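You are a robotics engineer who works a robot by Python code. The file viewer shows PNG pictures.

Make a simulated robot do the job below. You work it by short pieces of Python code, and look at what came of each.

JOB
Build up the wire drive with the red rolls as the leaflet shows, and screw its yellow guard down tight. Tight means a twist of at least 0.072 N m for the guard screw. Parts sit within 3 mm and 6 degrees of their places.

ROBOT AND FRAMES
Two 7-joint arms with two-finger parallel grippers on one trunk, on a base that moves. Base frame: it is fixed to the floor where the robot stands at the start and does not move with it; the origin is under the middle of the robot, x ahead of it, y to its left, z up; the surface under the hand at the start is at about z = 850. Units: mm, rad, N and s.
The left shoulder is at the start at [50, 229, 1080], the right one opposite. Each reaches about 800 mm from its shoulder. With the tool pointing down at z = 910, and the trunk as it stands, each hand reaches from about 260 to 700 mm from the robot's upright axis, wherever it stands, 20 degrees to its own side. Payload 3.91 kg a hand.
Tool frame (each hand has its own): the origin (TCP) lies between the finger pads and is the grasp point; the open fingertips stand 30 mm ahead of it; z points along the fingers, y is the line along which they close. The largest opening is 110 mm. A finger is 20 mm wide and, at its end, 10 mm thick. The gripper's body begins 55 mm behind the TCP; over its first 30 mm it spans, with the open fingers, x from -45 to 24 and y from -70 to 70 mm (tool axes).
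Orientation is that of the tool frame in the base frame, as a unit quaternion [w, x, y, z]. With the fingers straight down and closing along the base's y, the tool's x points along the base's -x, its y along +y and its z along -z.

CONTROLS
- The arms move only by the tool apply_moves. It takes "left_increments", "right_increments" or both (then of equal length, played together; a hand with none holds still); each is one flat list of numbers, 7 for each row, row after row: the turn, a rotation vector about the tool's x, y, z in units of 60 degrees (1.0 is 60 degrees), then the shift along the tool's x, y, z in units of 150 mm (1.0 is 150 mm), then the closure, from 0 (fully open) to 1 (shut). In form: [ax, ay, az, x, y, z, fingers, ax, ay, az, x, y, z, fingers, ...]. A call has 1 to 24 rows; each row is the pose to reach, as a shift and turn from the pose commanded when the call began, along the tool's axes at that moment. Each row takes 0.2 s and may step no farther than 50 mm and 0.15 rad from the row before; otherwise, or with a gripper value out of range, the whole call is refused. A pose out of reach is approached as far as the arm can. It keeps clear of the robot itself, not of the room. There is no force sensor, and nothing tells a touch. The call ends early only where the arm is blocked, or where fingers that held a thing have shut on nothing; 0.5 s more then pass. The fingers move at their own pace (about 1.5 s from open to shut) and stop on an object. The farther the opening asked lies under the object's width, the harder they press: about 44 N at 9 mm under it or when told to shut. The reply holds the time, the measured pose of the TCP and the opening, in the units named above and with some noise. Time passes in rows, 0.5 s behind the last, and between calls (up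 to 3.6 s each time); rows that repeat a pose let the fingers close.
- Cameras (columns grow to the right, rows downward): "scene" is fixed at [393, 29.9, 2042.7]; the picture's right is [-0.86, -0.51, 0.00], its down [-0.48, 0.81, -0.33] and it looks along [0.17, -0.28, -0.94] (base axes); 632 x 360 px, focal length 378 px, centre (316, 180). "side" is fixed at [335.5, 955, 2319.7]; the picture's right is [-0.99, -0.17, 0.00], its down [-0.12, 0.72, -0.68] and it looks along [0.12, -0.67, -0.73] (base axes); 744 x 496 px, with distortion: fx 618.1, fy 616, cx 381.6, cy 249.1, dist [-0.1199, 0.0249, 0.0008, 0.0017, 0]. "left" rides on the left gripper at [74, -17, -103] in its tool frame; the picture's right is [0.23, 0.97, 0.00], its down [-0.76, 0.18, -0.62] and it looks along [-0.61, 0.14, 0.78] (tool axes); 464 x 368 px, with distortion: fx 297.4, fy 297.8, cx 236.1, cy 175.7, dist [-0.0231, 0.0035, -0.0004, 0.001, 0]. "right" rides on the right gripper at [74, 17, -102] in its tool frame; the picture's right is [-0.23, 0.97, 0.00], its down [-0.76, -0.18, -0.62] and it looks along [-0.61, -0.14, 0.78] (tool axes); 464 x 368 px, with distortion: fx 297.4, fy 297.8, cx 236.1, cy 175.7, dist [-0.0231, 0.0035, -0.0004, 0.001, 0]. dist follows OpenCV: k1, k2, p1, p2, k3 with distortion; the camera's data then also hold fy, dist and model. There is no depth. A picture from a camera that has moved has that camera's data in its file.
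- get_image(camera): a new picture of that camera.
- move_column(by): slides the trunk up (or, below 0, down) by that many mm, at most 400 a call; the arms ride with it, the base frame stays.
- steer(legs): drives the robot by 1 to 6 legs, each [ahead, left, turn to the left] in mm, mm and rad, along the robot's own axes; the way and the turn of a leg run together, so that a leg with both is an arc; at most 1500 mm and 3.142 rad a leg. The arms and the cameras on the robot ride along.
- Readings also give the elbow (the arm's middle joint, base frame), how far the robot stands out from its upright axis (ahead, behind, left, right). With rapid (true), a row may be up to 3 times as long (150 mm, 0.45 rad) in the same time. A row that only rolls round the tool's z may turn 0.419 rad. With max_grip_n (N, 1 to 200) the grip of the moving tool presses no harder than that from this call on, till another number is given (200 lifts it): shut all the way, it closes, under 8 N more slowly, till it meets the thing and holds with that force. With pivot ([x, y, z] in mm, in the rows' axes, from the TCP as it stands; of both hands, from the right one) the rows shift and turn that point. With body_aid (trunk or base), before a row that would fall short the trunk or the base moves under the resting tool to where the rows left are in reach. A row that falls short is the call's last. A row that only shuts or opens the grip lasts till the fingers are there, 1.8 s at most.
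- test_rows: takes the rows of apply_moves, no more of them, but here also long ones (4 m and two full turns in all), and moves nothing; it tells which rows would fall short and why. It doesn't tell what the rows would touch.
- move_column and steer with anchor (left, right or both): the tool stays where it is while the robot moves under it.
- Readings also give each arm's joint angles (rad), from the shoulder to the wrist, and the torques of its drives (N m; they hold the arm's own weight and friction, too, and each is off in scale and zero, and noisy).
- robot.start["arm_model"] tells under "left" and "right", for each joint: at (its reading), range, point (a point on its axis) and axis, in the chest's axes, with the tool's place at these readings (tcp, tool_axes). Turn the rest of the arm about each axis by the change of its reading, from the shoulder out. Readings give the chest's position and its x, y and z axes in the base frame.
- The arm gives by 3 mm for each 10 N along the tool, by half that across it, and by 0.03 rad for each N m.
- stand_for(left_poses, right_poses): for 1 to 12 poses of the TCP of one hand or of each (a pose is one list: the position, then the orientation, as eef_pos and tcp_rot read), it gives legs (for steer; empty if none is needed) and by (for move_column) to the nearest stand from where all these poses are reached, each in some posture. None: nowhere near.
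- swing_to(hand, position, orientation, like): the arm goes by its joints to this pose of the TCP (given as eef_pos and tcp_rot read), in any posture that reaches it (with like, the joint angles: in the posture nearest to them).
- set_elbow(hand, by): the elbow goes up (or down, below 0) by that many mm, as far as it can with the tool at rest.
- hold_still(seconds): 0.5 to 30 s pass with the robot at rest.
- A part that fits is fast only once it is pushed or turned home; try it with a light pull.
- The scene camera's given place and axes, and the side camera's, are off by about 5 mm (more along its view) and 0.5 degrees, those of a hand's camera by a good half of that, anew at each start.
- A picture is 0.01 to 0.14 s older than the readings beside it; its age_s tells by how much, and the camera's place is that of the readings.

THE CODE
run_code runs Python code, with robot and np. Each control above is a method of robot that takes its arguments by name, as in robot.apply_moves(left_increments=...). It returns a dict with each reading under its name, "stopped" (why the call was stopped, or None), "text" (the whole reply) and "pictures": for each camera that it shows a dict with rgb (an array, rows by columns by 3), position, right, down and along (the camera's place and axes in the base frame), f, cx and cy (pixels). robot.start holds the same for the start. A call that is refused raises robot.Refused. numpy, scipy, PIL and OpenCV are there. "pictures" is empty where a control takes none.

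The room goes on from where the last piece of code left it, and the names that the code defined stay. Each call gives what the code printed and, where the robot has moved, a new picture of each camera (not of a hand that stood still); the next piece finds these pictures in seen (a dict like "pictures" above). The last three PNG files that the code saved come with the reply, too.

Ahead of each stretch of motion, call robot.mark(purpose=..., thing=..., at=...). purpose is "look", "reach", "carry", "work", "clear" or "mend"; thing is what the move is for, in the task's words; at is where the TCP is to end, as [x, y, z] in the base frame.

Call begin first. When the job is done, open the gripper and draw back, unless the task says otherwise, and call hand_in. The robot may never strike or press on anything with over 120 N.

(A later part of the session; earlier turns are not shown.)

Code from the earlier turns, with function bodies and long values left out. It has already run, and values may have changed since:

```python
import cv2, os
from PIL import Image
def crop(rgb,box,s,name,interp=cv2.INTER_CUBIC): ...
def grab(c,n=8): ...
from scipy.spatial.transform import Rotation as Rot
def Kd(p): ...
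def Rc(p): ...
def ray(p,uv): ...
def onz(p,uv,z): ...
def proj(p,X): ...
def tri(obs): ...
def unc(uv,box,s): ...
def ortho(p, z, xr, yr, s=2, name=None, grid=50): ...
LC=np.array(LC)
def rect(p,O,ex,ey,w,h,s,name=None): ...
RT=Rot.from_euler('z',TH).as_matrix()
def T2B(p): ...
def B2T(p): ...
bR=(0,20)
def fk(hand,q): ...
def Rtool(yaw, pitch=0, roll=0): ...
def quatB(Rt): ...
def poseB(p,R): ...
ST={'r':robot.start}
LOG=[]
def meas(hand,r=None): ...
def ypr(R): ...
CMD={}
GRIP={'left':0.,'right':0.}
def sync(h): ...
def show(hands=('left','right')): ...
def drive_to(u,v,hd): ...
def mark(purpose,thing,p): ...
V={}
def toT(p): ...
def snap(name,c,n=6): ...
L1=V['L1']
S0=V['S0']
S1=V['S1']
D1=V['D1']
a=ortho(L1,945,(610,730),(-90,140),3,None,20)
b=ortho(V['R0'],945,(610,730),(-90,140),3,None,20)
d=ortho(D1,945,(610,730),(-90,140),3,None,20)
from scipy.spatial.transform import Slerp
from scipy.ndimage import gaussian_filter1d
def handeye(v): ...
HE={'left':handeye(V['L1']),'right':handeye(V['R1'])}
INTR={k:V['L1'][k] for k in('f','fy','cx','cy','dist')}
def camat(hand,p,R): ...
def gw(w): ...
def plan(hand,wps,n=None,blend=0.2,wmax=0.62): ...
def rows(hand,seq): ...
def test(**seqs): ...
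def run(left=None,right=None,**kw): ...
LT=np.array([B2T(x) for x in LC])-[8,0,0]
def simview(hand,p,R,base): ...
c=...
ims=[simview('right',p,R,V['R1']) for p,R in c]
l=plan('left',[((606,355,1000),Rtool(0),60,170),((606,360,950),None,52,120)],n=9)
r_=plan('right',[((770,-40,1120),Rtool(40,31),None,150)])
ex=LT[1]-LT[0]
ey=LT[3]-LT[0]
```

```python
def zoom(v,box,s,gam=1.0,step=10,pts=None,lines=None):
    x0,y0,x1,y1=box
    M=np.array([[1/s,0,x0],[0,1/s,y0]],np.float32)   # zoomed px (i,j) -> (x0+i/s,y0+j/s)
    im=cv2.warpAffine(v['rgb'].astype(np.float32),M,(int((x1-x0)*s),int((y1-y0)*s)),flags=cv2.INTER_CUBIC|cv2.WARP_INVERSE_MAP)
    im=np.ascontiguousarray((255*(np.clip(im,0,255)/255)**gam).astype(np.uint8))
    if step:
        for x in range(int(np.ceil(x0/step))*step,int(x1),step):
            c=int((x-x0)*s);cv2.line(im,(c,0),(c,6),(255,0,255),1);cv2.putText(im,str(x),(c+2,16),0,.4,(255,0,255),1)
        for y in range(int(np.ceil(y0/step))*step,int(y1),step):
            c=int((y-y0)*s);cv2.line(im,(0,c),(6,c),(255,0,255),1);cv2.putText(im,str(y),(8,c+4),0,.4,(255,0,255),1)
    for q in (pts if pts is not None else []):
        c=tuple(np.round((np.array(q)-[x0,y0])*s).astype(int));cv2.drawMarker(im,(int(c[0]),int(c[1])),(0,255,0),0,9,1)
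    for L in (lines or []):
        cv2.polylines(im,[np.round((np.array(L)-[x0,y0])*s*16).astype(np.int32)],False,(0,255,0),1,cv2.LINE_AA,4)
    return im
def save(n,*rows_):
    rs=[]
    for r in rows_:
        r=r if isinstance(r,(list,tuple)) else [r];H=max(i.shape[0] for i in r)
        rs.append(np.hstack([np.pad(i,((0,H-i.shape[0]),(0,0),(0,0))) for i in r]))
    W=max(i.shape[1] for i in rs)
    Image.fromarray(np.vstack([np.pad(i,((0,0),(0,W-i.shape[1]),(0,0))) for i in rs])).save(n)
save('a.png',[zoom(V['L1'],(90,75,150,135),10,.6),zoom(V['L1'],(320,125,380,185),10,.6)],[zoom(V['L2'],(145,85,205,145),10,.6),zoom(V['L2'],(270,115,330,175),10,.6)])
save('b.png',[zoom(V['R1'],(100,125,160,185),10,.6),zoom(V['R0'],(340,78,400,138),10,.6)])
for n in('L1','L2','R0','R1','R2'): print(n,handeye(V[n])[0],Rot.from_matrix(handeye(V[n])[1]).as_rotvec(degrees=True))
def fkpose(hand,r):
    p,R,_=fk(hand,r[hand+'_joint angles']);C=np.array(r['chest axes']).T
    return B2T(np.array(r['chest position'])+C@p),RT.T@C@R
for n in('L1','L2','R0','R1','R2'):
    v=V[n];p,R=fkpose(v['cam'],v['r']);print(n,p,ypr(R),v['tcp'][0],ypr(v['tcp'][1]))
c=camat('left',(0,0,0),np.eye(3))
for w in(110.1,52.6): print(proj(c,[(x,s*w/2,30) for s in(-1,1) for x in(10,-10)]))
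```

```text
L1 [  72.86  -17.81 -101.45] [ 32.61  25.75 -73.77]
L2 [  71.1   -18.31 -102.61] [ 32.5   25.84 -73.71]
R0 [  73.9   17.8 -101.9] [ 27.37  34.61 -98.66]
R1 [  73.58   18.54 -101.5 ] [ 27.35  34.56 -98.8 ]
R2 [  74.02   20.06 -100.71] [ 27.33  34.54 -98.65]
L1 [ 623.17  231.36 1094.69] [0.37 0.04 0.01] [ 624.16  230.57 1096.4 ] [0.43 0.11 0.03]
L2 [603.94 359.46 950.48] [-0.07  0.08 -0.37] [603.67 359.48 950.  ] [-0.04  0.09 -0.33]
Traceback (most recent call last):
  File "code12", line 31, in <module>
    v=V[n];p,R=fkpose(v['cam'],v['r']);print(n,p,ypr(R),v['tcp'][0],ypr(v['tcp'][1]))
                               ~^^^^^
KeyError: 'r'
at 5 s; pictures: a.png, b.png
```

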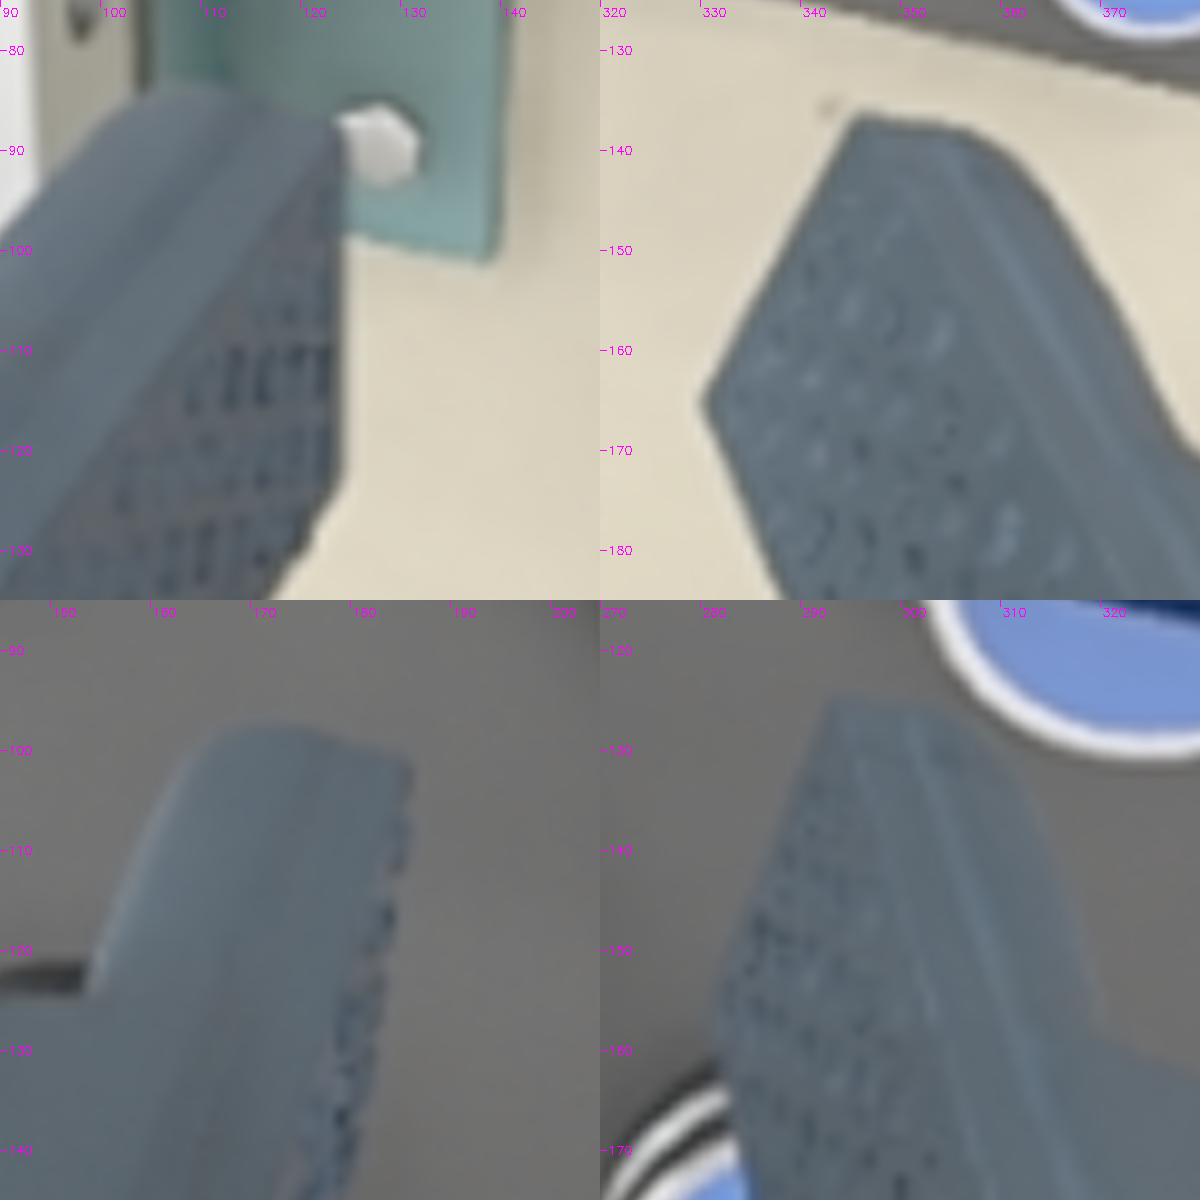

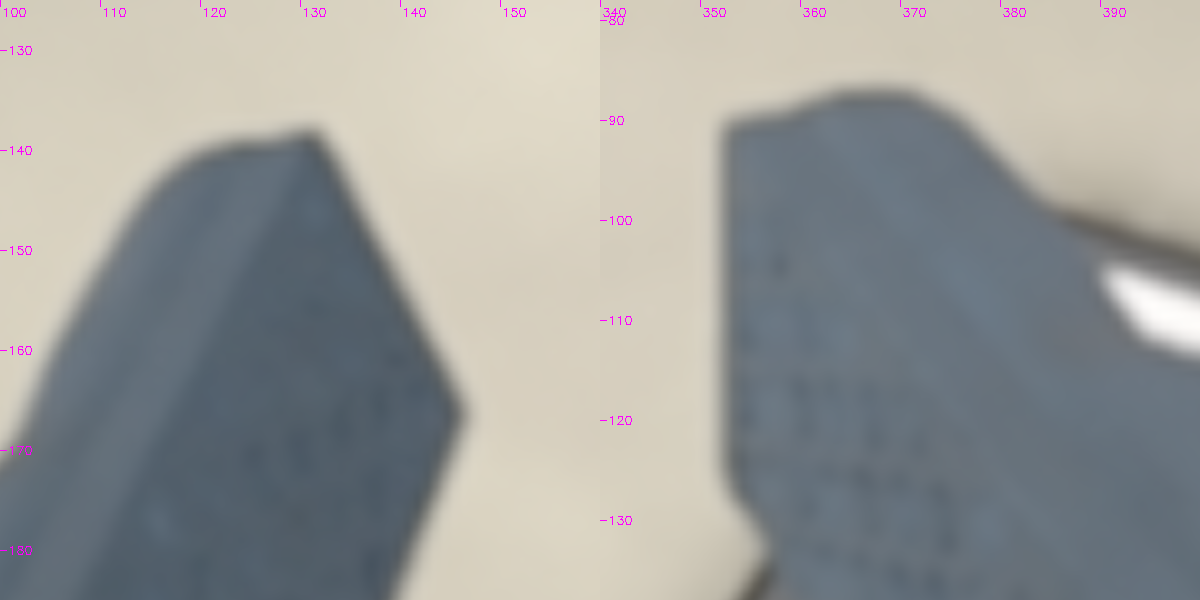

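```python
V['R0']['r']={k:v for k,v in robot.start.items() if k not in('pictures','text')}
for h,n in(('left','L2'),('right','R2')):
    now=robot.get_image(camera=h)['pictures'][h]
    for nm,p in(('move',toT(ST['r']['pictures'][h])),('snap',V[n]),('seen',toT(seen[h])),('now',toT(now))):
        print(h,nm,p['position'],p['along']*100,p['age_s'])
    g=lambda p: cv2.cvtColor(p['rgb'].astype(np.float32),cv2.COLOR_RGB2GRAY)[0:90,100:400]
    for nm,p in(('move',ST['r']['pictures'][h]),('seen',seen[h]),('now',now)):
        print(nm,cv2.phaseCorrelate(g(V[n]),g(p)))
for n in('L1','L2','R0','R1','R2'):
    v=V[n];p,R=fkpose(v['cam'],v['r']);print(n,p,ypr(R),v['tcp'][0],ypr(v['tcp'][1]))
c=camat('left',(0,0,0),np.eye(3))
for w in(110.1,52.6): print(proj(c,[(x,s*w/2,30) for s in(-1,1) for x in(10,-10)]))
print(ST['r']['text'])
```

```text
Traceback (most recent call last):
  File "code13", line 5, in <module>
    for nm,p in(('move',toT(ST['r']['pictures'][h])),('snap',V[n]),('seen',toT(seen[h])),('now',toT(now))):
                            ~~~~~~~~~~~~~~~~~~~^^^
KeyError: 'left'
at 5 s; pictures: none, as the robot has not moved
```

```python
print(ST['r']['pictures'].keys())
for h,n in(('left','L2'),('right','R2')):
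    now=robot.get_image(camera=h)['pictures'][h]
    for nm,p in(('snap',V[n]),('seen',toT(seen[h])),('now',toT(now))):
        print(h,nm,p['position'],p['along']*100,p['age_s'])
    g=lambda p: cv2.cvtColor(p['rgb'].astype(np.float32),cv2.COLOR_RGB2GRAY)[0:90,100:400]
    for nm,p in(('seen',seen[h]),('now',now)):
        print(nm,cv2.phaseCorrelate(g(V[n]),g(p)))
for n in('L1','L2','R0','R1','R2'):
    v=V[n];p,R=fkpose(v['cam'],v['r']);print(n,p,ypr(R),v['tcp'][0],ypr(v['tcp'][1]))
c=camat('left',(0,0,0),np.eye(3))
for w in(110.1,52.6): print(proj(c,[(x,s*w/2,30) for s in(-1,1) for x in(10,-10)]))
print(ST['r']['text'])
```

```text
dict_keys([])
left snap [ 532.4   341.82 1052.6 ] [ 60.86  13.65 -78.17] 0.02
left seen [ 532.4   341.82 1052.6 ] [ 60.86  13.65 -78.17] 0.02
left now [ 532.4   341.82 1052.6 ] [ 60.86  13.65 -78.17] 0.02
seen ((-0.003761166313637432, 0.0038503994993135393), 0.9976843975208424)
now ((0.0027794458792129717, 0.001714771838607021), 0.9964215908756963)
right snap [ 669.22  -99.36 1169.6 ] [ 79.75  48.49 -35.9 ] 0.025
right seen [ 669.22  -99.36 1169.6 ] [ 79.75  48.49 -35.9 ] 0.025
right now [ 669.22  -99.36 1169.6 ] [ 79.75  48.49 -35.9 ] 0.025
seen ((0.00023399754877573287, 0.0014015745627986576), 0.9878756549976491)
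now ((0.0004017980023149903, -0.00020739554622650758), 0.9829102362173575)
L1 [ 623.17  231.36 1094.69] [0.37 0.04 0.01] [ 624.16  230.57 1096.4 ] [0.43 0.11 0.03]
L2 [603.94 359.46 950.48] [-0.07  0.08 -0.37] [603.67 359.48 950.  ] [-0.04  0.09 -0.33]
R0 [ 542.81   76.43 1077.44] [30.75 -0.04 -0.  ] [ 543.13   76.75 1078.7 ] [30.7 -0.   0. ]
R1 [ 743.04 -126.76 1076.82] [ 0.41 -0.05  0.  ] [ 743.35 -128.03 1077.3 ] [ 0.32 -0.    0.  ]
R2 [ 768.59  -38.75 1122.3 ] [40.29 30.97 -0.22] [ 770.38  -40.57 1121.3 ] [40.13 30.94 -0.11]
[[125.45  86.7 ]
 [125.29 124.48]
 [346.79 133.96]
 [330.4  164.71]]
[[187.77  99.85]
 [182.69 135.69]
 [293.55 122.45]
 [280.71 154.92]]
clock: 4.6
left_eef_pos: [702.6, 0.9, 950.0]
left_tcp_rot: [0.0, 0.265, 0.964, -0.003]
left_width: 52.6
left_joint angles: [1.74, 1.19, -1.555, 2.133, -1.422, 1.677, -2.197]
left_joint torques: [7.48, -0.48, 6.15, -0.34, 0.28, -0.02, 0.05]
left_elbow: [656.8, 295.0, 1103.7]
right_eef_pos: [641.7, -428.2, 1121.3]
right_tcp_rot: [0.266, -0.079, 0.961, 0.021]
right_width: 110.0
right_joint angles: [1.826, 0.651, -1.271, 1.578, -1.506, 1.499, -2.859]
right_joint torques: [12.95, -0.42, 6.03, -0.96, -0.24, -0.54, -0.05]
right_elbow: [297.3, -549.6, 1150.7]
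left joints allow a turn about the tool's z of: [0.698, -5.236]
right joints allow a turn about the tool's z of: [5.934, 0.0]
trunk travel left (down, up): [-300.0, 203.0]
robot x, y, heading: [241.8, -50.5, -0.535]
stands out: [593.0, 295.0, 571.0, 472.0]
chest position: [242.7, -50.9, 1081.1]
chest axes: [[0.8629, -0.5053, 0.0], [0.5053, 0.8629, 0.0], [0.0, -0.0001, 1.0]]
at 5 s; pictures: none, as the robot has not moved
```

```python
from scipy.optimize import least_squares
from scipy.ndimage import map_coordinates
def P2(p,X):
    X=np.array(X,float).reshape(-1,3);K,d=Kd(p);C=(X-p['position'])@np.array([p['right'],p['down'],p['along']]).T
    x=C[:,0]/C[:,2];y=C[:,1]/C[:,2];r2=x*x+y*y;k=1+d[0]*r2+d[1]*r2*r2
    return np.stack([K[0,0]*(x*k+2*d[2]*x*y+d[3]*(r2+2*x*x))+K[0,2],K[1,1]*(y*k+d[2]*(r2+2*y*y)+2*d[3]*x*y)+K[1,2]],1)
def edges(v,X,Nn,rng=2.5,ch=(1/3,1/3,1/3),sign=0,thr=6):
    a=P2(v,X);X=np.array(X,float);Nn=np.array(Nn,float);n=P2(v,X+0.1*Nn)-a;n/=np.linalg.norm(n,axis=1)[:,None]
    ts=np.arange(-rng-1,rng+1.01,.1);Q=a[:,None]+ts[None,:,None]*n[:,None]
    if ch is None:
        g=np.sqrt(sum(gaussian_filter1d(map_coordinates(v['rgb'][...,c],[Q[...,1],Q[...,0]],order=3,mode='nearest'),4,axis=1,order=1)**2 for c in range(3)))*10
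    else:
        I=v['rgb']@np.array(ch,np.float32)
        g=gaussian_filter1d(map_coordinates(I,[Q[...,1],Q[...,0]],order=3,mode='nearest'),4,axis=1,order=1)*10
        g=np.abs(g) if sign==0 else g*sign
    g=g[:,10:-10];i=g.argmax(1);ok=(g.max(1)>thr)&(i>0)&(i<g.shape[1]-1)&(a[:,0]>2)&(a[:,1]>2)&(a[:,0]<v['rgb'].shape[1]-3)
    return a+ts[10:-10][i][:,None]*n,ok
def circ(v,c,r,ang=(0,360),rng=3,fixr=False,**kw):
    c=np.array(c,float);A=np.array(ang).reshape(-1,2);t=np.radians(np.concatenate([np.arange(a,b,6) for a,b in A]));N=np.stack([np.cos(t),np.sin(t),0*t],1)
    for it in range(4):
        e,ok=edges(v,c+r*N,N,rng if it<2 else 1.2,**kw);X=np.array([onz(v,q,c[2])[:2] for q in e[ok]])
        s=least_squares(lambda x:np.linalg.norm(X-x[:2],axis=1)-(r if fixr else x[2]),[c[0],c[1],r],loss='cauchy',f_scale=.2)
        c[:2]=s.x[:2];r=r if fixr else s.x[2]
    return c,r,np.median(np.abs(s.fun)),ok.mean()
def sq(v,c,a,b,yaw,rng=2.5,sides=(0,1,2,3),**kw):
    c=np.array(c,float);x=np.array([c[0],c[1],a,b,np.radians(yaw)])
    for it in range(4):
        X=[];N=[];I=[]
        for k in sides:
            t=x[4]+k*np.pi/2;n=np.array([np.cos(t),np.sin(t),0]);m=np.array([-n[1],n[0],0])
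            for s in np.linspace(-.7,.7,12): X.append(np.array([x[0],x[1],c[2]])+n*x[2+k%2]/2+m*s*x[3-k%2]/2);N.append(n);I.append(k)
        e,ok=edges(v,X,N,rng if it<2 else 1.2,**kw);Y=np.array([onz(v,q,c[2])[:2] for q in e[ok]]);I=np.array(I)[ok]
        f=lambda x:np.r_[(Y[:,0]-x[0])*np.cos(x[4]+I*np.pi/2)+(Y[:,1]-x[1])*np.sin(x[4]+I*np.pi/2)-np.where(I%2,x[3],x[2])/2,.01*(x[2]-a),.01*(x[3]-b)]
        s=least_squares(f,x,loss='cauchy',f_scale=.2);x=s.x
    return np.array([x[0],x[1],c[2]]),x[2:4],np.degrees(x[4]),np.median(np.abs(s.fun))
def ring(c,r,n=40): t=np.linspace(0,2*np.pi,n);return np.array(c)+r*np.stack([np.cos(t),np.sin(t),0*t],1)
NOM={'left':(np.array([74,-17.3,-102.5]),Rot.from_rotvec([32.55,25.8,-73.74],degrees=True).as_matrix()),'right':(np.array([74,17.3,-102.5]),Rot.from_rotvec([27.35,34.57,-98.70],degrees=True).as_matrix())}
def prior(v):
    if 'prior' in v: return v['prior']
    v['raw']=(v['position'].copy(),Rc(v))
    if v['cam'] in NOM:
        t,M=NOM[v['cam']];R2=Rc(v).T@M;p3,R3=fkpose(v['cam'],v['r'])
        R=Rot.from_matrix([v['tcp'][1],R2]).mean().as_matrix()
        v['prior']=(.4*v['tcp'][0]+.4*(v['position']-R@t)+.2*p3,R)
    else: v['prior']=v['raw']
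    return v['prior']
OBS={};PT={};PRI=[]
FING=[('left',110.1,-1,1,(124.2,87.3)),('left',110.1,-1,-1,(124.3,123.3)),('left',110.1,1,1,(345.7,136.0)),('left',110.1,1,-1,(330.2,165.0)),('left',52.6,-1,1,(186.5,101.0)),('left',52.6,1,1,(293.3,124.3)),('left',52.6,1,-1,(281,155.5)),('right',110,-1,1,(132.2,137.5)),('right',110,-1,-1,(147,166.3)),('right',110,1,1,(352,89.8)),('right',110,1,-1,(352,126))]
CE={c:np.zeros(6) for c in('left','right','scene','side')};VE={};FG=np.array([9.6,30,0.])
rv=lambda a: cv2.Rodrigues(np.radians(np.array(a,float)))[0]
def he(c,ce=None):
    e=(ce or CE)[c];return NOM[c][0]+e[:3],NOM[c][1]@rv(e[3:])
def vpose(n,ce,ve):
    v=V[n];p,R=prior(v);c=v['cam']
    if c in NOM:
        e=ve.get(n,np.zeros(6));p=p+e[:3];R=rv(e[3:])@R;t,M=he(c,ce);return p+R@t,M@R.T,(p,R)
    return p+ce[c][:3],R@rv(ce[c][3:]),None
def apply_cal():
    for c in NOM: HE[c]=he(c)
    for n,v in V.items():
        o,W,tc=vpose(n,CE,VE);v.update(position=o,right=W[0],down=W[1],along=W[2],T=tc)
def ob(n,pt,uv,sig=.5,init=None):
    OBS[(n,pt)]=(np.array(uv,float),sig)
    if init is not None and pt not in PT: PT[pt]=np.array(init,float)
def ob3(n,pt,X,sig=.2): ob(n,pt,P2(V[n],X)[0],sig,X)
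def BA(verbose=True):
    from scipy.sparse import lil_matrix
    vs=sorted({n for n,_ in OBS});hv=[n for n in vs if V[n]['cam'] in NOM];ps=sorted({p for _,p in OBS});cs=list(CE)
    for p in ps:
        if p not in PT: PT[p]=tri([(V[n],OBS[(n,q)][0]) for n,q in OBS if q==p])[0]
    x0=np.concatenate([CE[c] for c in cs]+[FG]+[VE.get(n,np.zeros(6)) for n in hv]+[PT[p] for p in ps])
    by={n:[(p,)+OBS[(n,p)] for p in ps if (n,p) in OBS] for n in vs};k0=27+6*len(hv)
    def un(x): return {c:x[6*i:6*i+6] for i,c in enumerate(cs)},x[24:27],{n:x[27+6*i:33+6*i] for i,n in enumerate(hv)},{p:x[k0+3*i:k0+3+3*i] for i,p in enumerate(ps)}
    def f(x,det=False):
        ce,fg,ve,pt=un(x);r=[];dd={}
        for n in vs:
            o,W,_=vpose(n,ce,ve);v=V[n];c={k:v[k] for k in('f','fy','cx','cy','dist') if k in v};c.update(position=o,right=W[0],down=W[1],along=W[2])
            e=P2(c,[pt[p] for p,_,_ in by[n]])-[u for _,u,_ in by[n]];z=(e/np.array([s for _,_,s in by[n]])[:,None]).ravel()
            r.append(z/(1+(z/3)**2)**.25)
            if det: dd.update({(n,b[0]):(ee,b[2]) for b,ee in zip(by[n],e)})
        if det: return dd
        hh={c:he(c,ce) for c in NOM}
        for c,w,sy,sx,uv in FING:
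            t,M=hh[c];r.append((P2(dict(INTR,position=t,right=M[0],down=M[1],along=M[2]),(sx*fg[0],sy*(w/2+fg[2]),fg[1]))[0]-uv)/.4)
        for c in cs: r.append(ce[c]/(np.array([2,2,2,.25,.25,.25]) if c in NOM else np.array([6,6,8,.5,.5,.5])))
        r.append((fg-[10,30,0])/[1,.3,.3])
        for n in hv: r.append(ve[n]/np.array([.5,.5,.5,.05,.05,.05]))
        r.append((x[k0:]-x0[k0:])/50)
        for g in PRI: r.append(np.atleast_1d(g(pt)))
        return np.concatenate(r)
    s=least_squares(f,x0,method='lm',x_scale=1.0,max_nfev=len(x0)*12)
    ce,fg,ve,pt=un(s.x);CE.update(ce);VE.update(ve);PT.update(pt);FG[:]=fg;apply_cal()
    sd=un(np.sqrt(np.diag(np.linalg.inv(s.jac.T@s.jac))))
    print('cost',round(2*s.cost,1),'dof',len(s.fun)-len(x0)-3*len(ps),'bad',{k:e.round(1) for k,(e,sg) in f(s.x,True).items() if np.abs(e).max()>3*sg})
    if verbose:
        for c in cs: print(c,CE[c],sd[0][c])
        print('finger',FG)
        for p in ps:
            if verbose is True or p in verbose: print(p,PT[p],sd[3][p])
_snap=snap
def snap(name,c,n=6):
    q=_snap(name,c,n);VE.pop(name,None);apply_cal();return q
apply_cal()
G=(0,.5,.5)
for pt,a,b,r,kw in [('red1',(764,260),(705,252),16,dict(ch=G,sign=1)),('red2',(711,552),(719,462),16,dict(ch=G,sign=1)),('blue1',(1091,352),(990,319),16,dict(ch=(1,0,0),sign=1)),('pr1',(415,164),(393,183),15,dict(sign=-1))]:
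    ua,ub=unc(a,(232,0),6),unc(b,(0,0),3);X,e=tri([(V['L1'],ua),(V['L2'],ub)]);print(pt,X,e)
    for n,u in(('L1',ua),('L2',ub)):
        o=circ(V[n],onz(V[n],u,868),r,**kw);print('  ',n,o);ob3(n,pt,o[0])
for pt,a,b in [('peg r2',(586,612),(644,497)),('boardBR',(72,620),(275,496)),('boardFL',(1376,134),(1214,143))]:
    ob('L1',pt,unc(a,(232,0),6));ob('L2',pt,unc(b,(0,0),3),.7)
for pt,b in [('red1',(547,447)),('red2',(456,352)),('pr1',(699,367)),('blue1',(392,530)),('peg r2',(474,293))]: ob('S0',pt,unc(b,(165,190),8),.4)
for n,a,b in [('Lhole',(416,478),(660,544)),('Lshaft',(100,203),(548,432)),('Lpin',(138,397),(531,502)),('blockL_FL',(457,232),(722,452)),('boltFL',(652,40),(750,297))]:
    ob('L1',n,unc(a,(0,0),5));ob('R0',n,unc(b,bR,3),.6)
PRI[:]=[lambda p:np.array([p['red1'][2]-p['red2'][2],p['red1'][2]-p['blue1'][2]])/.05]
BA()
for n in('L1','L2'): print(n,V[n]['T'][0],ypr(V[n]['T'][1]),VE[n])
print(sq(V['L2'],PT['red1'],14,14,0,ch=(1,0,0),sign=1),sq(V['L2'],PT['red2'],14,14,-27,ch=(1,0,0),sign=1),circ(V['L2'],PT['red1'],18,sign=-1,rng=1.5),circ(V['L2'],PT['pr1'],15,sign=-1,rng=1.5),circ(V['L2'],PT['pr1'],5,sign=1,rng=1.5))
```

```text
red1 [601.95 357.24 869.64] [array([-0.2, -1. ]), array([0.5, 1.6])]
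   L1 (array([603.72, 358.96, 868.  ]), np.float64(16.31223206734161), np.float64(0.09551893395189381), np.float64(1.0))
   L2 (array([602.34, 356.97, 868.  ]), np.float64(16.478822875795213), np.float64(0.05888659419884412), np.float64(1.0))
red2 [653.27 372.81 869.55] [array([-0.4, -0.8]), array([0.7, 1.2])]
   L1 (array([655.15, 374.51, 868.  ]), np.float64(16.22171184625575), np.float64(0.11558388661475583), np.float64(1.0))
   L2 (array([653.75, 372.44, 868.  ]), np.float64(16.422548646339777), np.float64(0.07272399934525886), np.float64(1.0))
blue1 [602.28 422.52 869.06] [array([-0.4, -0.8]), array([0.7, 1.3])]
   L1 (array([603.81, 424.41, 868.  ]), np.float64(16.328102292925454), np.float64(0.10425213241238218), np.float64(1.0))
   L2 (array([602.49, 422.37, 868.  ]), np.float64(16.523048354120448), np.float64(0.05399845533341363), np.float64(1.0))
pr1 [602.   292.48 870.14] [array([-0.1, -1. ]), array([0.5, 1.6])]
   L1 (array([603.61, 293.59, 868.  ]), np.float64(15.23588232962666), np.float64(0.09321707094307907), np.float64(1.0))
   L2 (array([602.2 , 291.65, 868.  ]), np.float64(15.160935138218417), np.float64(0.02818437628465542), np.float64(1.0))
cost 15.5 dof 46 bad {}
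left [-0.97  0.02  0.62 -0.19 -0.11  0.26] [0.5  0.47 0.64 0.14 0.17 0.11]
right [ 0.97 -1.51  0.15 -0.02 -0.06 -0.21] [0.58 0.62 0.62 0.18 0.21 0.13]
scene [-2.26 -0.78 -2.43  0.13 -0.41  0.13] [5.22 5.22 6.97 0.26 0.25 0.38]
side [0. 0. 0. 0. 0. 0.] [6.  6.  8.  0.5 0.5 0.5]
finger [ 9.58 29.98  0.35]
Lhole [692.03 102.13 940.96] [1.36 0.77 2.02]
Lpin [689.21  52.93 938.09] [1.37 0.97 2.02]
Lshaft [655.43  53.01 938.97] [1.12 0.91 1.9 ]
blockL_FL [646.18 111.13 939.25] [1.   0.68 1.88]
blue1 [602.51 421.83 868.48] [0.69 0.81 1.42]
boardBR [701.66 258.06 856.22] [1.23 0.73 1.82]
boardFL [558.38 455.17 857.31] [0.8  2.66 4.22]
boltFL [629.3  118.59 853.71] [1.13 0.79 2.95]
peg r2 [672.65 356.83 862.68] [1.18 0.79 2.01]
pr1 [602.94 291.94 868.62] [0.64 0.47 1.27]
red1 [602.75 356.9  868.48] [0.66 0.55 1.42]
red2 [653.71 372.5  868.47] [0.86 0.63 1.42]
L1 [ 624.12  230.28 1095.43] [0.43 0.1  0.05] [-0.3  -0.28 -0.21 -0.01  0.01  0.  ]
L2 [605.17 359.35 950.34] [-0.03  0.1  -0.36] [ 0.28  0.3   0.2   0.   -0.01  0.01]
(array([602.8 , 356.89, 868.48]), array([14.38, 14.45]), np.float64(0.05507550285937972), np.float64(0.06133577478597285)) (array([653.76, 372.53, 868.47]), array([14.27, 14.32]), np.float64(-23.415471978551615), np.float64(0.000873130060528915)) (array([602.51, 356.72, 868.48]), np.float64(18.281323651720076), np.float64(0.06128086624298845), np.float64(1.0)) (array([602.93, 291.94, 868.62]), np.float64(15.08214382472155), np.float64(0.05558435075969825), np.float64(1.0)) (array([602.82, 292.01, 868.62]), np.float64(5.087273863266485), np.float64(0.06171690714530831), np.float64(1.0))
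at 5 s; pictures: none, as the robot has not moved
```

```python
def adopt(n): CMD[V[n]['cam']]=V[n]['T']
def grip(h,w): return [(CMD[h][0],CMD[h][1],gw(w))]
adopt('L2')
mark('reach','red roll',(602.5,356.8,891))
run(left=plan('left',[((602.5,356.8,915),Rtool(0),48,110),((602.5,356.8,891),None,None,60)]))
snap('L3','left')
run(left=grip('left',0),max_grip_n=25)
snap('L4','left')
save('a.png',zoom(V['L3'],(60,0,440,230),3),zoom(V['L4'],(60,0,440,230),3))
```

```text
left pos [602.38 357.55 890.5 ] ypr [-0.04  0.16  0.28] w 49.4 | cmd [602.5 356.8 891. ] [ 0. -0.  0.]
   q [1.613, 1.196, -1.618, 2.166, -1.567, 1.559, -2.178] tq [6.89, 0.62, 6.18, 0.21, 0.17, -0.1, -0.01] elbow [ 414.64  590.09 1088.3 ]
t 6.1 stopped None chest [ 234.71   80.28 1081.1 ]
left pos [602.46 357.6  890.5 ] ypr [-0.04  0.16  0.28] w 36.3 | cmd [602.5 356.8 891. ] [ 0. -0.  0.]
   q [1.611, 1.197, -1.618, 2.166, -1.567, 1.557, -2.178] tq [7.09, 0.79, 6.1, 0.47, 0.22, -0.04, 0.0] elbow [ 414.64  590.09 1088.3 ]
t 7.5 stopped None chest [ 234.67   80.14 1081.1 ]
at 8 s; pictures: scene, left, side, a.png
```

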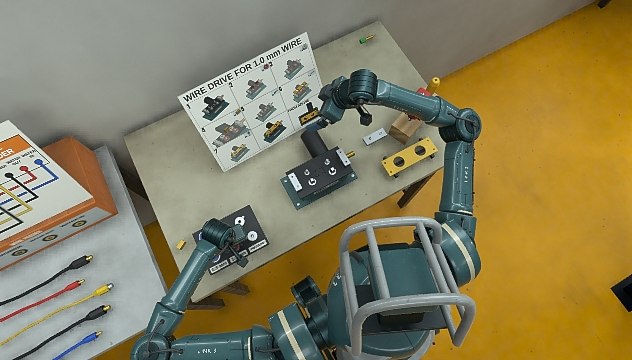

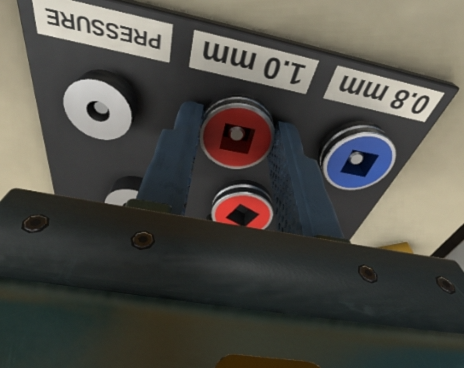

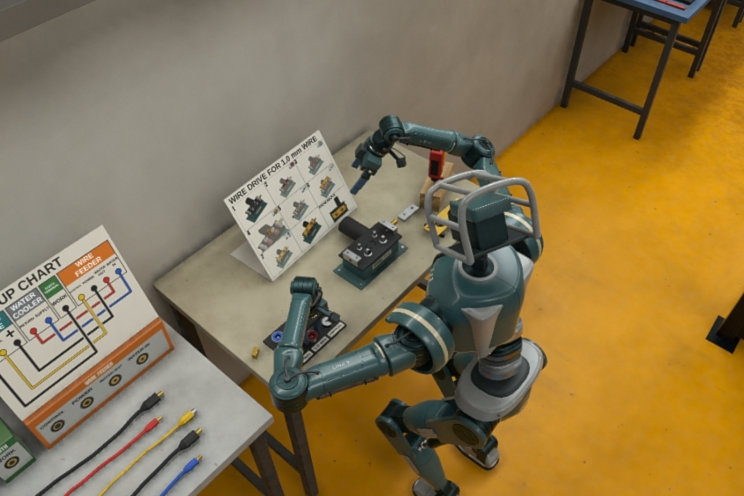

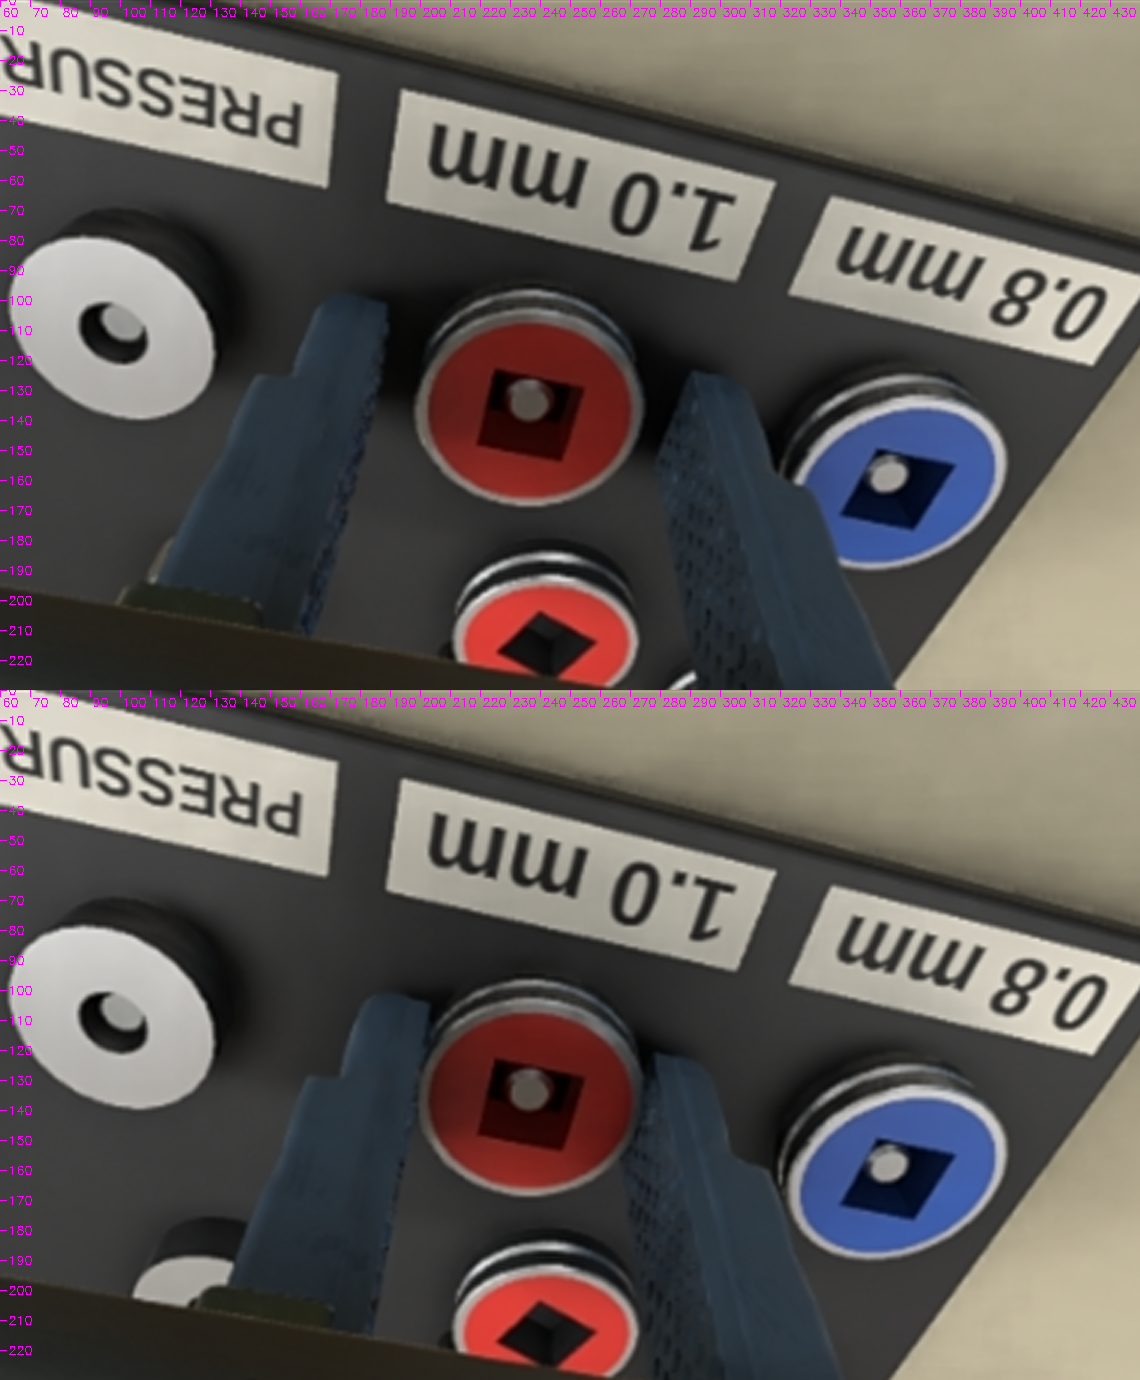

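```python
for n in('L3','L4'):
    for pt,r,kw in [('red1',16.3,dict(ch=G,sign=1)),('pr1',15,dict(sign=-1))]:
        if n=='L4' and pt=='red1': continue
        o=circ(V[n],PT[pt],r,**kw);print(n,pt,o);ob3(n,pt,o[0])
    o=sq(V[n],PT['blue1'],14.3,14.3,0,ch=(0,0,1),sign=1);print(o);ob3(n,'blue1',o[0])
    o=sq(V[n],PT['red2'],14.3,14.3,-23.4,ch=(1,0,0),sign=1);print(o);ob3(n,'red2',o[0])
BA(['red1','red2','pr1','blue1'])
def intool(n,X): p,R=V[n]['T'];return R.T@(np.array(X)-p)
o=circ(V['L4'],PT['red1'],16.3,ch=G,sign=1);HOLD=intool('L4',o[0]);print('hold',HOLD,o)
adopt('L4');p=CMD['left'][0]
mark('carry','red roll',(655,-18,1035))
l=plan('left',[(p+[0,0,30],None,None,70),((610,320,1000),Rtool(0),None,170),((645,130,1040),None,None,220),((655,-18,1035),None,None,180)])
r_=plan('right',[((640,-200,1120),Rtool(-20,10),None,170),((650,-215,1115),Rtool(-90),None,150)],wmax=.68)
test(left=l,right=r_)
run(left=l,right=r_)
snap('L5','left');snap('R3','right')
save('a.png',zoom(V['L5'],(0,0,464,250),3,.8));save('b.png',zoom(V['R3'],(0,0,464,250),3))
```

```text
L3 red1 (array([603.01, 357.36, 868.48]), np.float64(16.43418680034395), np.float64(0.048054559158298815), np.float64(1.0))
L3 pr1 (array([603.1 , 292.29, 868.62]), np.float64(15.069474828359505), np.float64(0.04632593381402206), np.float64(1.0))
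(array([602.83, 422.47, 868.48]), array([14.52, 14.57]), np.float64(0.4143491552887339), np.float64(0.05447243217274922))
(array([654.1 , 373.03, 868.47]), array([14.2 , 14.31]), np.float64(-23.30322813364119), np.float64(0.05041208343028103))
L4 pr1 (array([602.96, 292.28, 868.62]), np.float64(15.060846434141276), np.float64(0.04763782019512508), np.float64(1.0))
(array([602.7 , 422.38, 868.48]), array([14.51, 14.57]), np.float64(0.31086301817750694), np.float64(0.05334220245757182))
(array([653.94, 372.96, 868.47]), array([14.28, 14.33]), np.float64(-23.402475350237538), np.float64(0.06109609288126894))
cost 16.3 dof 60 bad {}
left [-0.95 -0.14  0.66 -0.14 -0.1   0.28] [0.44 0.4  0.62 0.12 0.14 0.1 ]
right [ 0.95 -1.54  0.13 -0.01 -0.07 -0.21] [0.57 0.61 0.62 0.18 0.21 0.13]
scene [-2.23 -0.72 -2.51  0.12 -0.4   0.13] [5.21 5.21 6.92 0.26 0.25 0.38]
side [0. 0. 0. 0. 0. 0.] [6.  6.  8.  0.5 0.5 0.5]
finger [ 9.58 29.98  0.35]
blue1 [602.49 422.   868.84] [0.51 0.5  0.92]
pr1 [602.96 292.19 868.69] [0.48 0.31 0.88]
red1 [602.69 357.1  868.84] [0.49 0.32 0.92]
red2 [653.61 372.73 868.84] [0.64 0.37 0.92]
hold [-0.33  0.09 21.84] (array([602.7 , 357.24, 868.84]), np.float64(16.374941179460624), np.float64(0.04488262371167906), np.float64(1.0))
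left 16 rows: left hand would fall short: row 16 (row 16: the arm would meet the other arm; short by 6.0 mm and 0.0 rad; the last pose is in reach with the trunk moved by -50.0 mm; with body_aid the robot looks for a place from which the rows are in reach)
right 20 rows: every row is in reach
left pos [ 656.48  -16.79 1033.3 ] ypr [ 0.21 -0.36  0.02] w 36.3 | cmd [ 655.  -18. 1035.] [ 0. -0.  0.]
   q [1.897, -0.072, -1.517, 1.26, -1.262, 1.698, -1.785] tq [12.09, 3.25, 6.24, -1.26, 0.26, -0.06, 0.02] elbow [ 577.85  268.21 1179.8 ]
right pos [ 650.11 -214.68 1114.3 ] ypr [-90.22   0.26  -0.01] w 110.0 | cmd [ 650. -215. 1115.] [-90.  -0.   0.]
   q [2.274, 0.981, -1.772, 1.7, -1.131, 1.906, -0.808] tq [9.43, -4.1, 5.1, -1.8, -0.18, -0.28, -0.03] elbow [ 435.04 -395.99 1196.3 ]
t 12.0 stopped None chest [ 236.16   78.81 1080.  ]
at 12 s; pictures: scene, right, left, side, a.png, b.png
```

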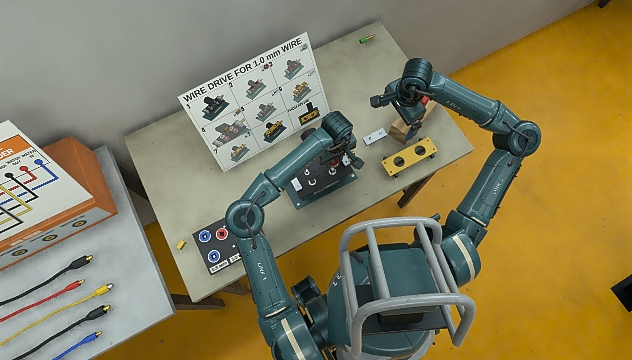

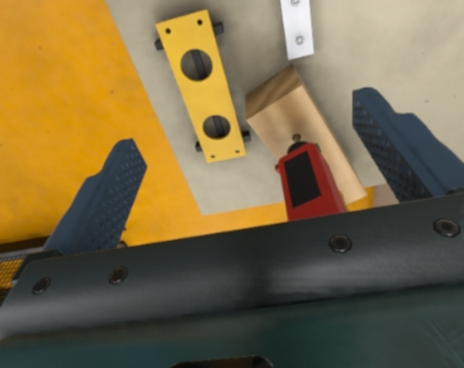

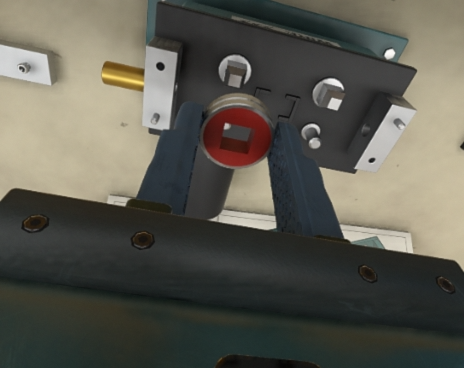

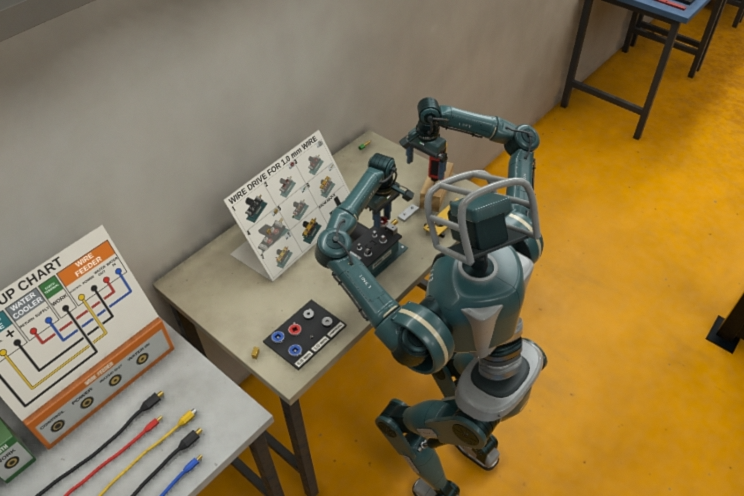

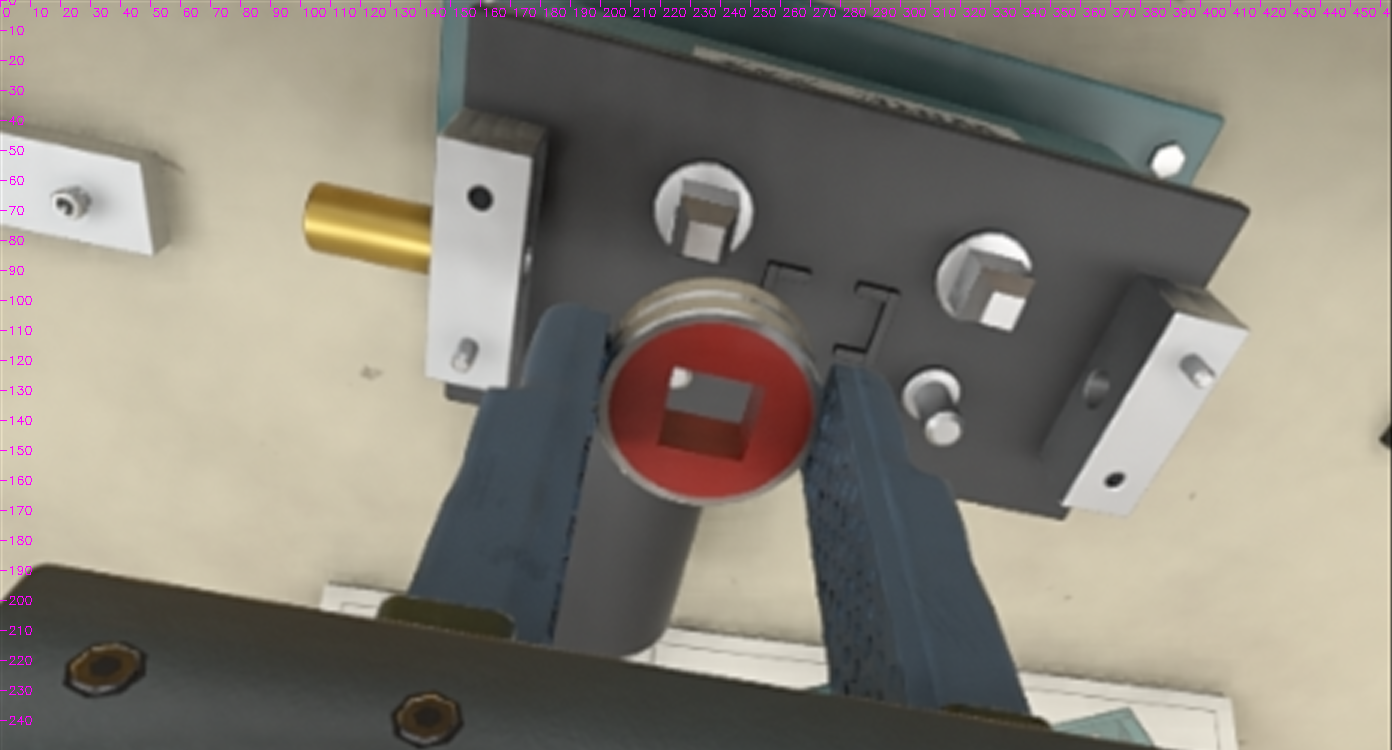

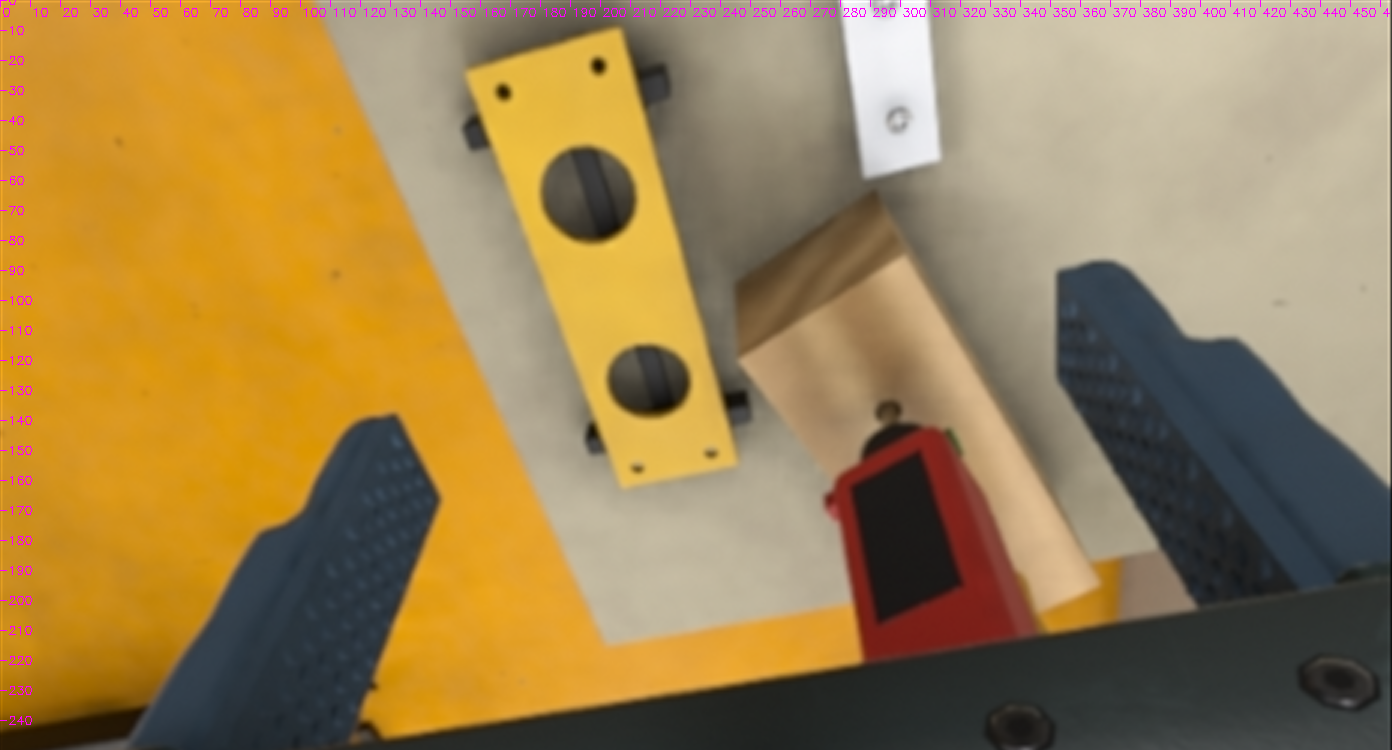

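```python
for pt,a in [('Lhole',(1114,480)),('Lshaft',(1003,311)),('Lpin',(943,429)),('blockL_FL',(1248,329)),('boltFL',(1168,160)),('Rhole',(480,198)),('Rshaft',(704,241)),('Ldowel',(1204,377)),('Rdowel',(460,364)),('plateFL',(1250,211)),('Lcol',(985,277)),('Rcol',(704,209)),('Lpcol',(931,395))]: ob('L5',pt,np.array(a)/3)
for pt,b in [('Rhole',(162,345)),('Rdowel',(163,445)),('Ldowel',(689,486)),('plateFL',(740,359)),('Lcol',(556,402)),('Rcol',(344,348)),('Lpcol',(538,474))]: ob('R0',pt,unc(b,bR,3),.7)
for pt,b in [('Ldowel',(378,298)),('plateFL',(506,67)),('Lcol',(160,172)),('Lpcol',(190,363))]: ob('L1',pt,unc(b,(0,0),5),.6)
BA(False)
def refine(n,pts):
    for pt in pts:
        try:
            if pt in('Lhole','Rhole'): o=circ(V[n],PT[pt],2.5,sign=1,rng=2)
            elif pt in('Lshaft','Rshaft'): o=sq(V[n],PT[pt],8.5,8.5,0,sign=-1,rng=2)
            elif pt in('Lcol','Rcol'): o=circ(V[n],PT[pt],11,ang=(75,285) if n!='L1' else (15,230),sign=-1,rng=2)
            elif pt in('Lpcol','Rpcol'): o=circ(V[n],PT[pt],7.5,ang=(90,300) if n!='L1' else (15,230),sign=-1,rng=2)
            print(n,pt,*o);ob3(n,pt,o[0],.2 if V[n]['cam']=='left' else .3)
        except Exception as e: print(n,pt,'fail',e)
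refine('L5',['Lhole','Rhole','Lshaft','Rshaft','Lcol','Rcol','Lpcol']);refine('L1',['Lhole','Lshaft','Lcol','Lpcol']);refine('R0',['Lhole','Rhole','Lshaft','Lcol','Rcol','Lpcol'])
PRI.append(lambda p:np.r_[p['Lhole'][2]-p['Rhole'][2],p['Lhole'][2]-p['blockL_FL'][2],p['Lshaft'][2]-p['Rshaft'][2],p['Lcol'][2]-p['Rcol'][2],p['Lcol'][2]-p['Lpcol'][2],p['Ldowel'][2]-p['Rdowel'][2],(p['Lcol']-p['Lshaft'])[:2],(p['Rcol']-p['Rshaft'])[:2],(p['Lpcol']-p['Lpin'])[:2]]/.1)
BA()
n='L5';print(V[n]['T'][0],ypr(V[n]['T'][1]),VE[n])
def fromtool(n,x): p,R=V[n]['T'];return p+R@np.array(x)
o=sq(V[n],fromtool(n,HOLD),14.4,14.4,0,ch=None);print(o,intool(n,o[0]))
ortho(V[n],PT['Lshaft'][2],(620,720),(-90,130),6,'a.png',10);ortho(V[n],PT['Lcol'][2],(620,720),(-90,130),6,'b.png',10)
```

```text
cost 32.3 dof 84 bad {}
L5 Lhole [691.83 102.38 941.48] 2.4423784186491297 0.06610268289502974 1.0
L5 Rhole [656.35 -67.37 942.8 ] 2.6746093852570865 0.05668424107881265 1.0
L5 Lshaft [655.21  53.43 939.92] [7.97 8.12] -0.5358637432442289 0.03558276841768526
L5 Rshaft [ 532.07  -39.14 1251.32] [8.58 8.5 ] -19.47689359847148 0.05542069970234209
L5 Lcol [655.31  53.18 921.64] 11.751665262520223 0.059932950565446674 0.8285714285714286
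L5 Rcol [655.06 -18.81 923.03] 11.52215593312144 0.059181434932783716 1.0
L5 Lpcol [689.23  53.23 921.43] 7.647829452854551 0.07602353975077758 1.0
L1 Lhole [691.74 102.42 941.48] 2.478950195734853 0.08581774484671789 1.0
L1 Lshaft [655.08  53.35 939.92] [8.06 8.28] -0.2471059937494854 0.0755546570879777
L1 Lcol [654.73  53.74 921.64] 11.358051772633717 0.08079373691251135 1.0
L1 Lpcol [689.05  53.72 921.43] 7.555952513956255 0.08782816749063604 1.0
R0 Lhole [692.13 102.75 941.48] 1.8068903504916396 0.14610185301085232 1.0
R0 Rhole [656.39 -67.54 942.8 ] 2.0630487421434682 0.08490162883019936 1.0
R0 Lshaft [655.54  53.48 939.92] [8.58 8.56] -0.22439260311328899 0.006375221621972571
R0 Lcol [654.91  53.24 921.64] 11.873886675072454 0.07717705518006035 1.0
R0 Rcol [654.48 -18.48 923.03] 11.854143818901735 0.1004680166320977 0.9142857142857143
R0 Lpcol [689.16  53.48 921.43] 7.925498008940196 0.024065269565334724 1.0
cost 642.8 dof 96 bad {('L5', 'Rshaft'): array([ 15. , -21.1])}
left [-0.8  -0.01  0.58 -0.19 -0.06  0.27] [0.42 0.34 0.61 0.1  0.13 0.08]
right [ 1.32 -1.83  0.28  0.09  0.09 -0.18] [0.47 0.49 0.59 0.14 0.15 0.1 ]
scene [-2.25 -0.74 -2.48  0.13 -0.4   0.12] [5.21 5.21 6.92 0.26 0.25 0.38]
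side [0. 0. 0. 0. 0. 0.] [6.  6.  8.  0.5 0.5 0.5]
finger [ 9.59 29.96  0.37]
Lcol [655.26  53.42 921.03] [0.52 0.38 0.95]
Ldowel [655.76 102.49 949.81] [0.57 0.46 1.  ]
Lhole [691.83 102.52 941.63] [0.55 0.37 0.9 ]
Lpcol [689.46  53.47 921.04] [0.59 0.4  0.95]
Lpin [689.45  53.44 938.48] [0.6  0.41 1.01]
Lshaft [655.2   53.44 940.25] [0.52 0.38 0.92]
Rcol [656.13 -18.99 920.99] [0.58 0.48 0.96]
Rdowel [693.05 -67.4  949.8 ] [0.81 0.65 1.01]
Rhole [656.87 -67.7  941.65] [0.58 0.57 0.9 ]
Rshaft [656.26 -19.07 940.3 ] [0.59 0.49 0.93]
blockL_FL [645.15 111.79 941.61] [0.53 0.43 0.9 ]
blue1 [602.42 421.91 868.91] [0.5  0.49 0.9 ]
boardBR [701.65 258.28 856.54] [1.07 0.58 1.59]
boardFL [558.27 455.   858.05] [0.65 2.43 3.82]
boltFL [628.56 119.27 855.92] [0.6  0.5  1.33]
peg r2 [672.55 357.01 863.08] [1.04 0.63 1.77]
plateFL [624.62 111.86 916.66] [0.53 0.47 1.11]
pr1 [602.91 292.12 868.79] [0.46 0.3  0.86]
red1 [602.64 357.05 868.91] [0.48 0.32 0.9 ]
red2 [653.58 372.67 868.91] [0.62 0.36 0.9 ]
[ 657.13  -16.76 1033.25] [ 0.12 -0.34  0.03] [-0.09 -0.18  0.04 -0.   -0.01 -0.01]
(array([ 657.32,  -16.62, 1011.41]), array([14.72, 14.79]), np.float64(0.660201525141223), np.float64(0.05405215436764088)) [-0.32  0.13 21.84]
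at 12 s; pictures: a.png, b.png
```

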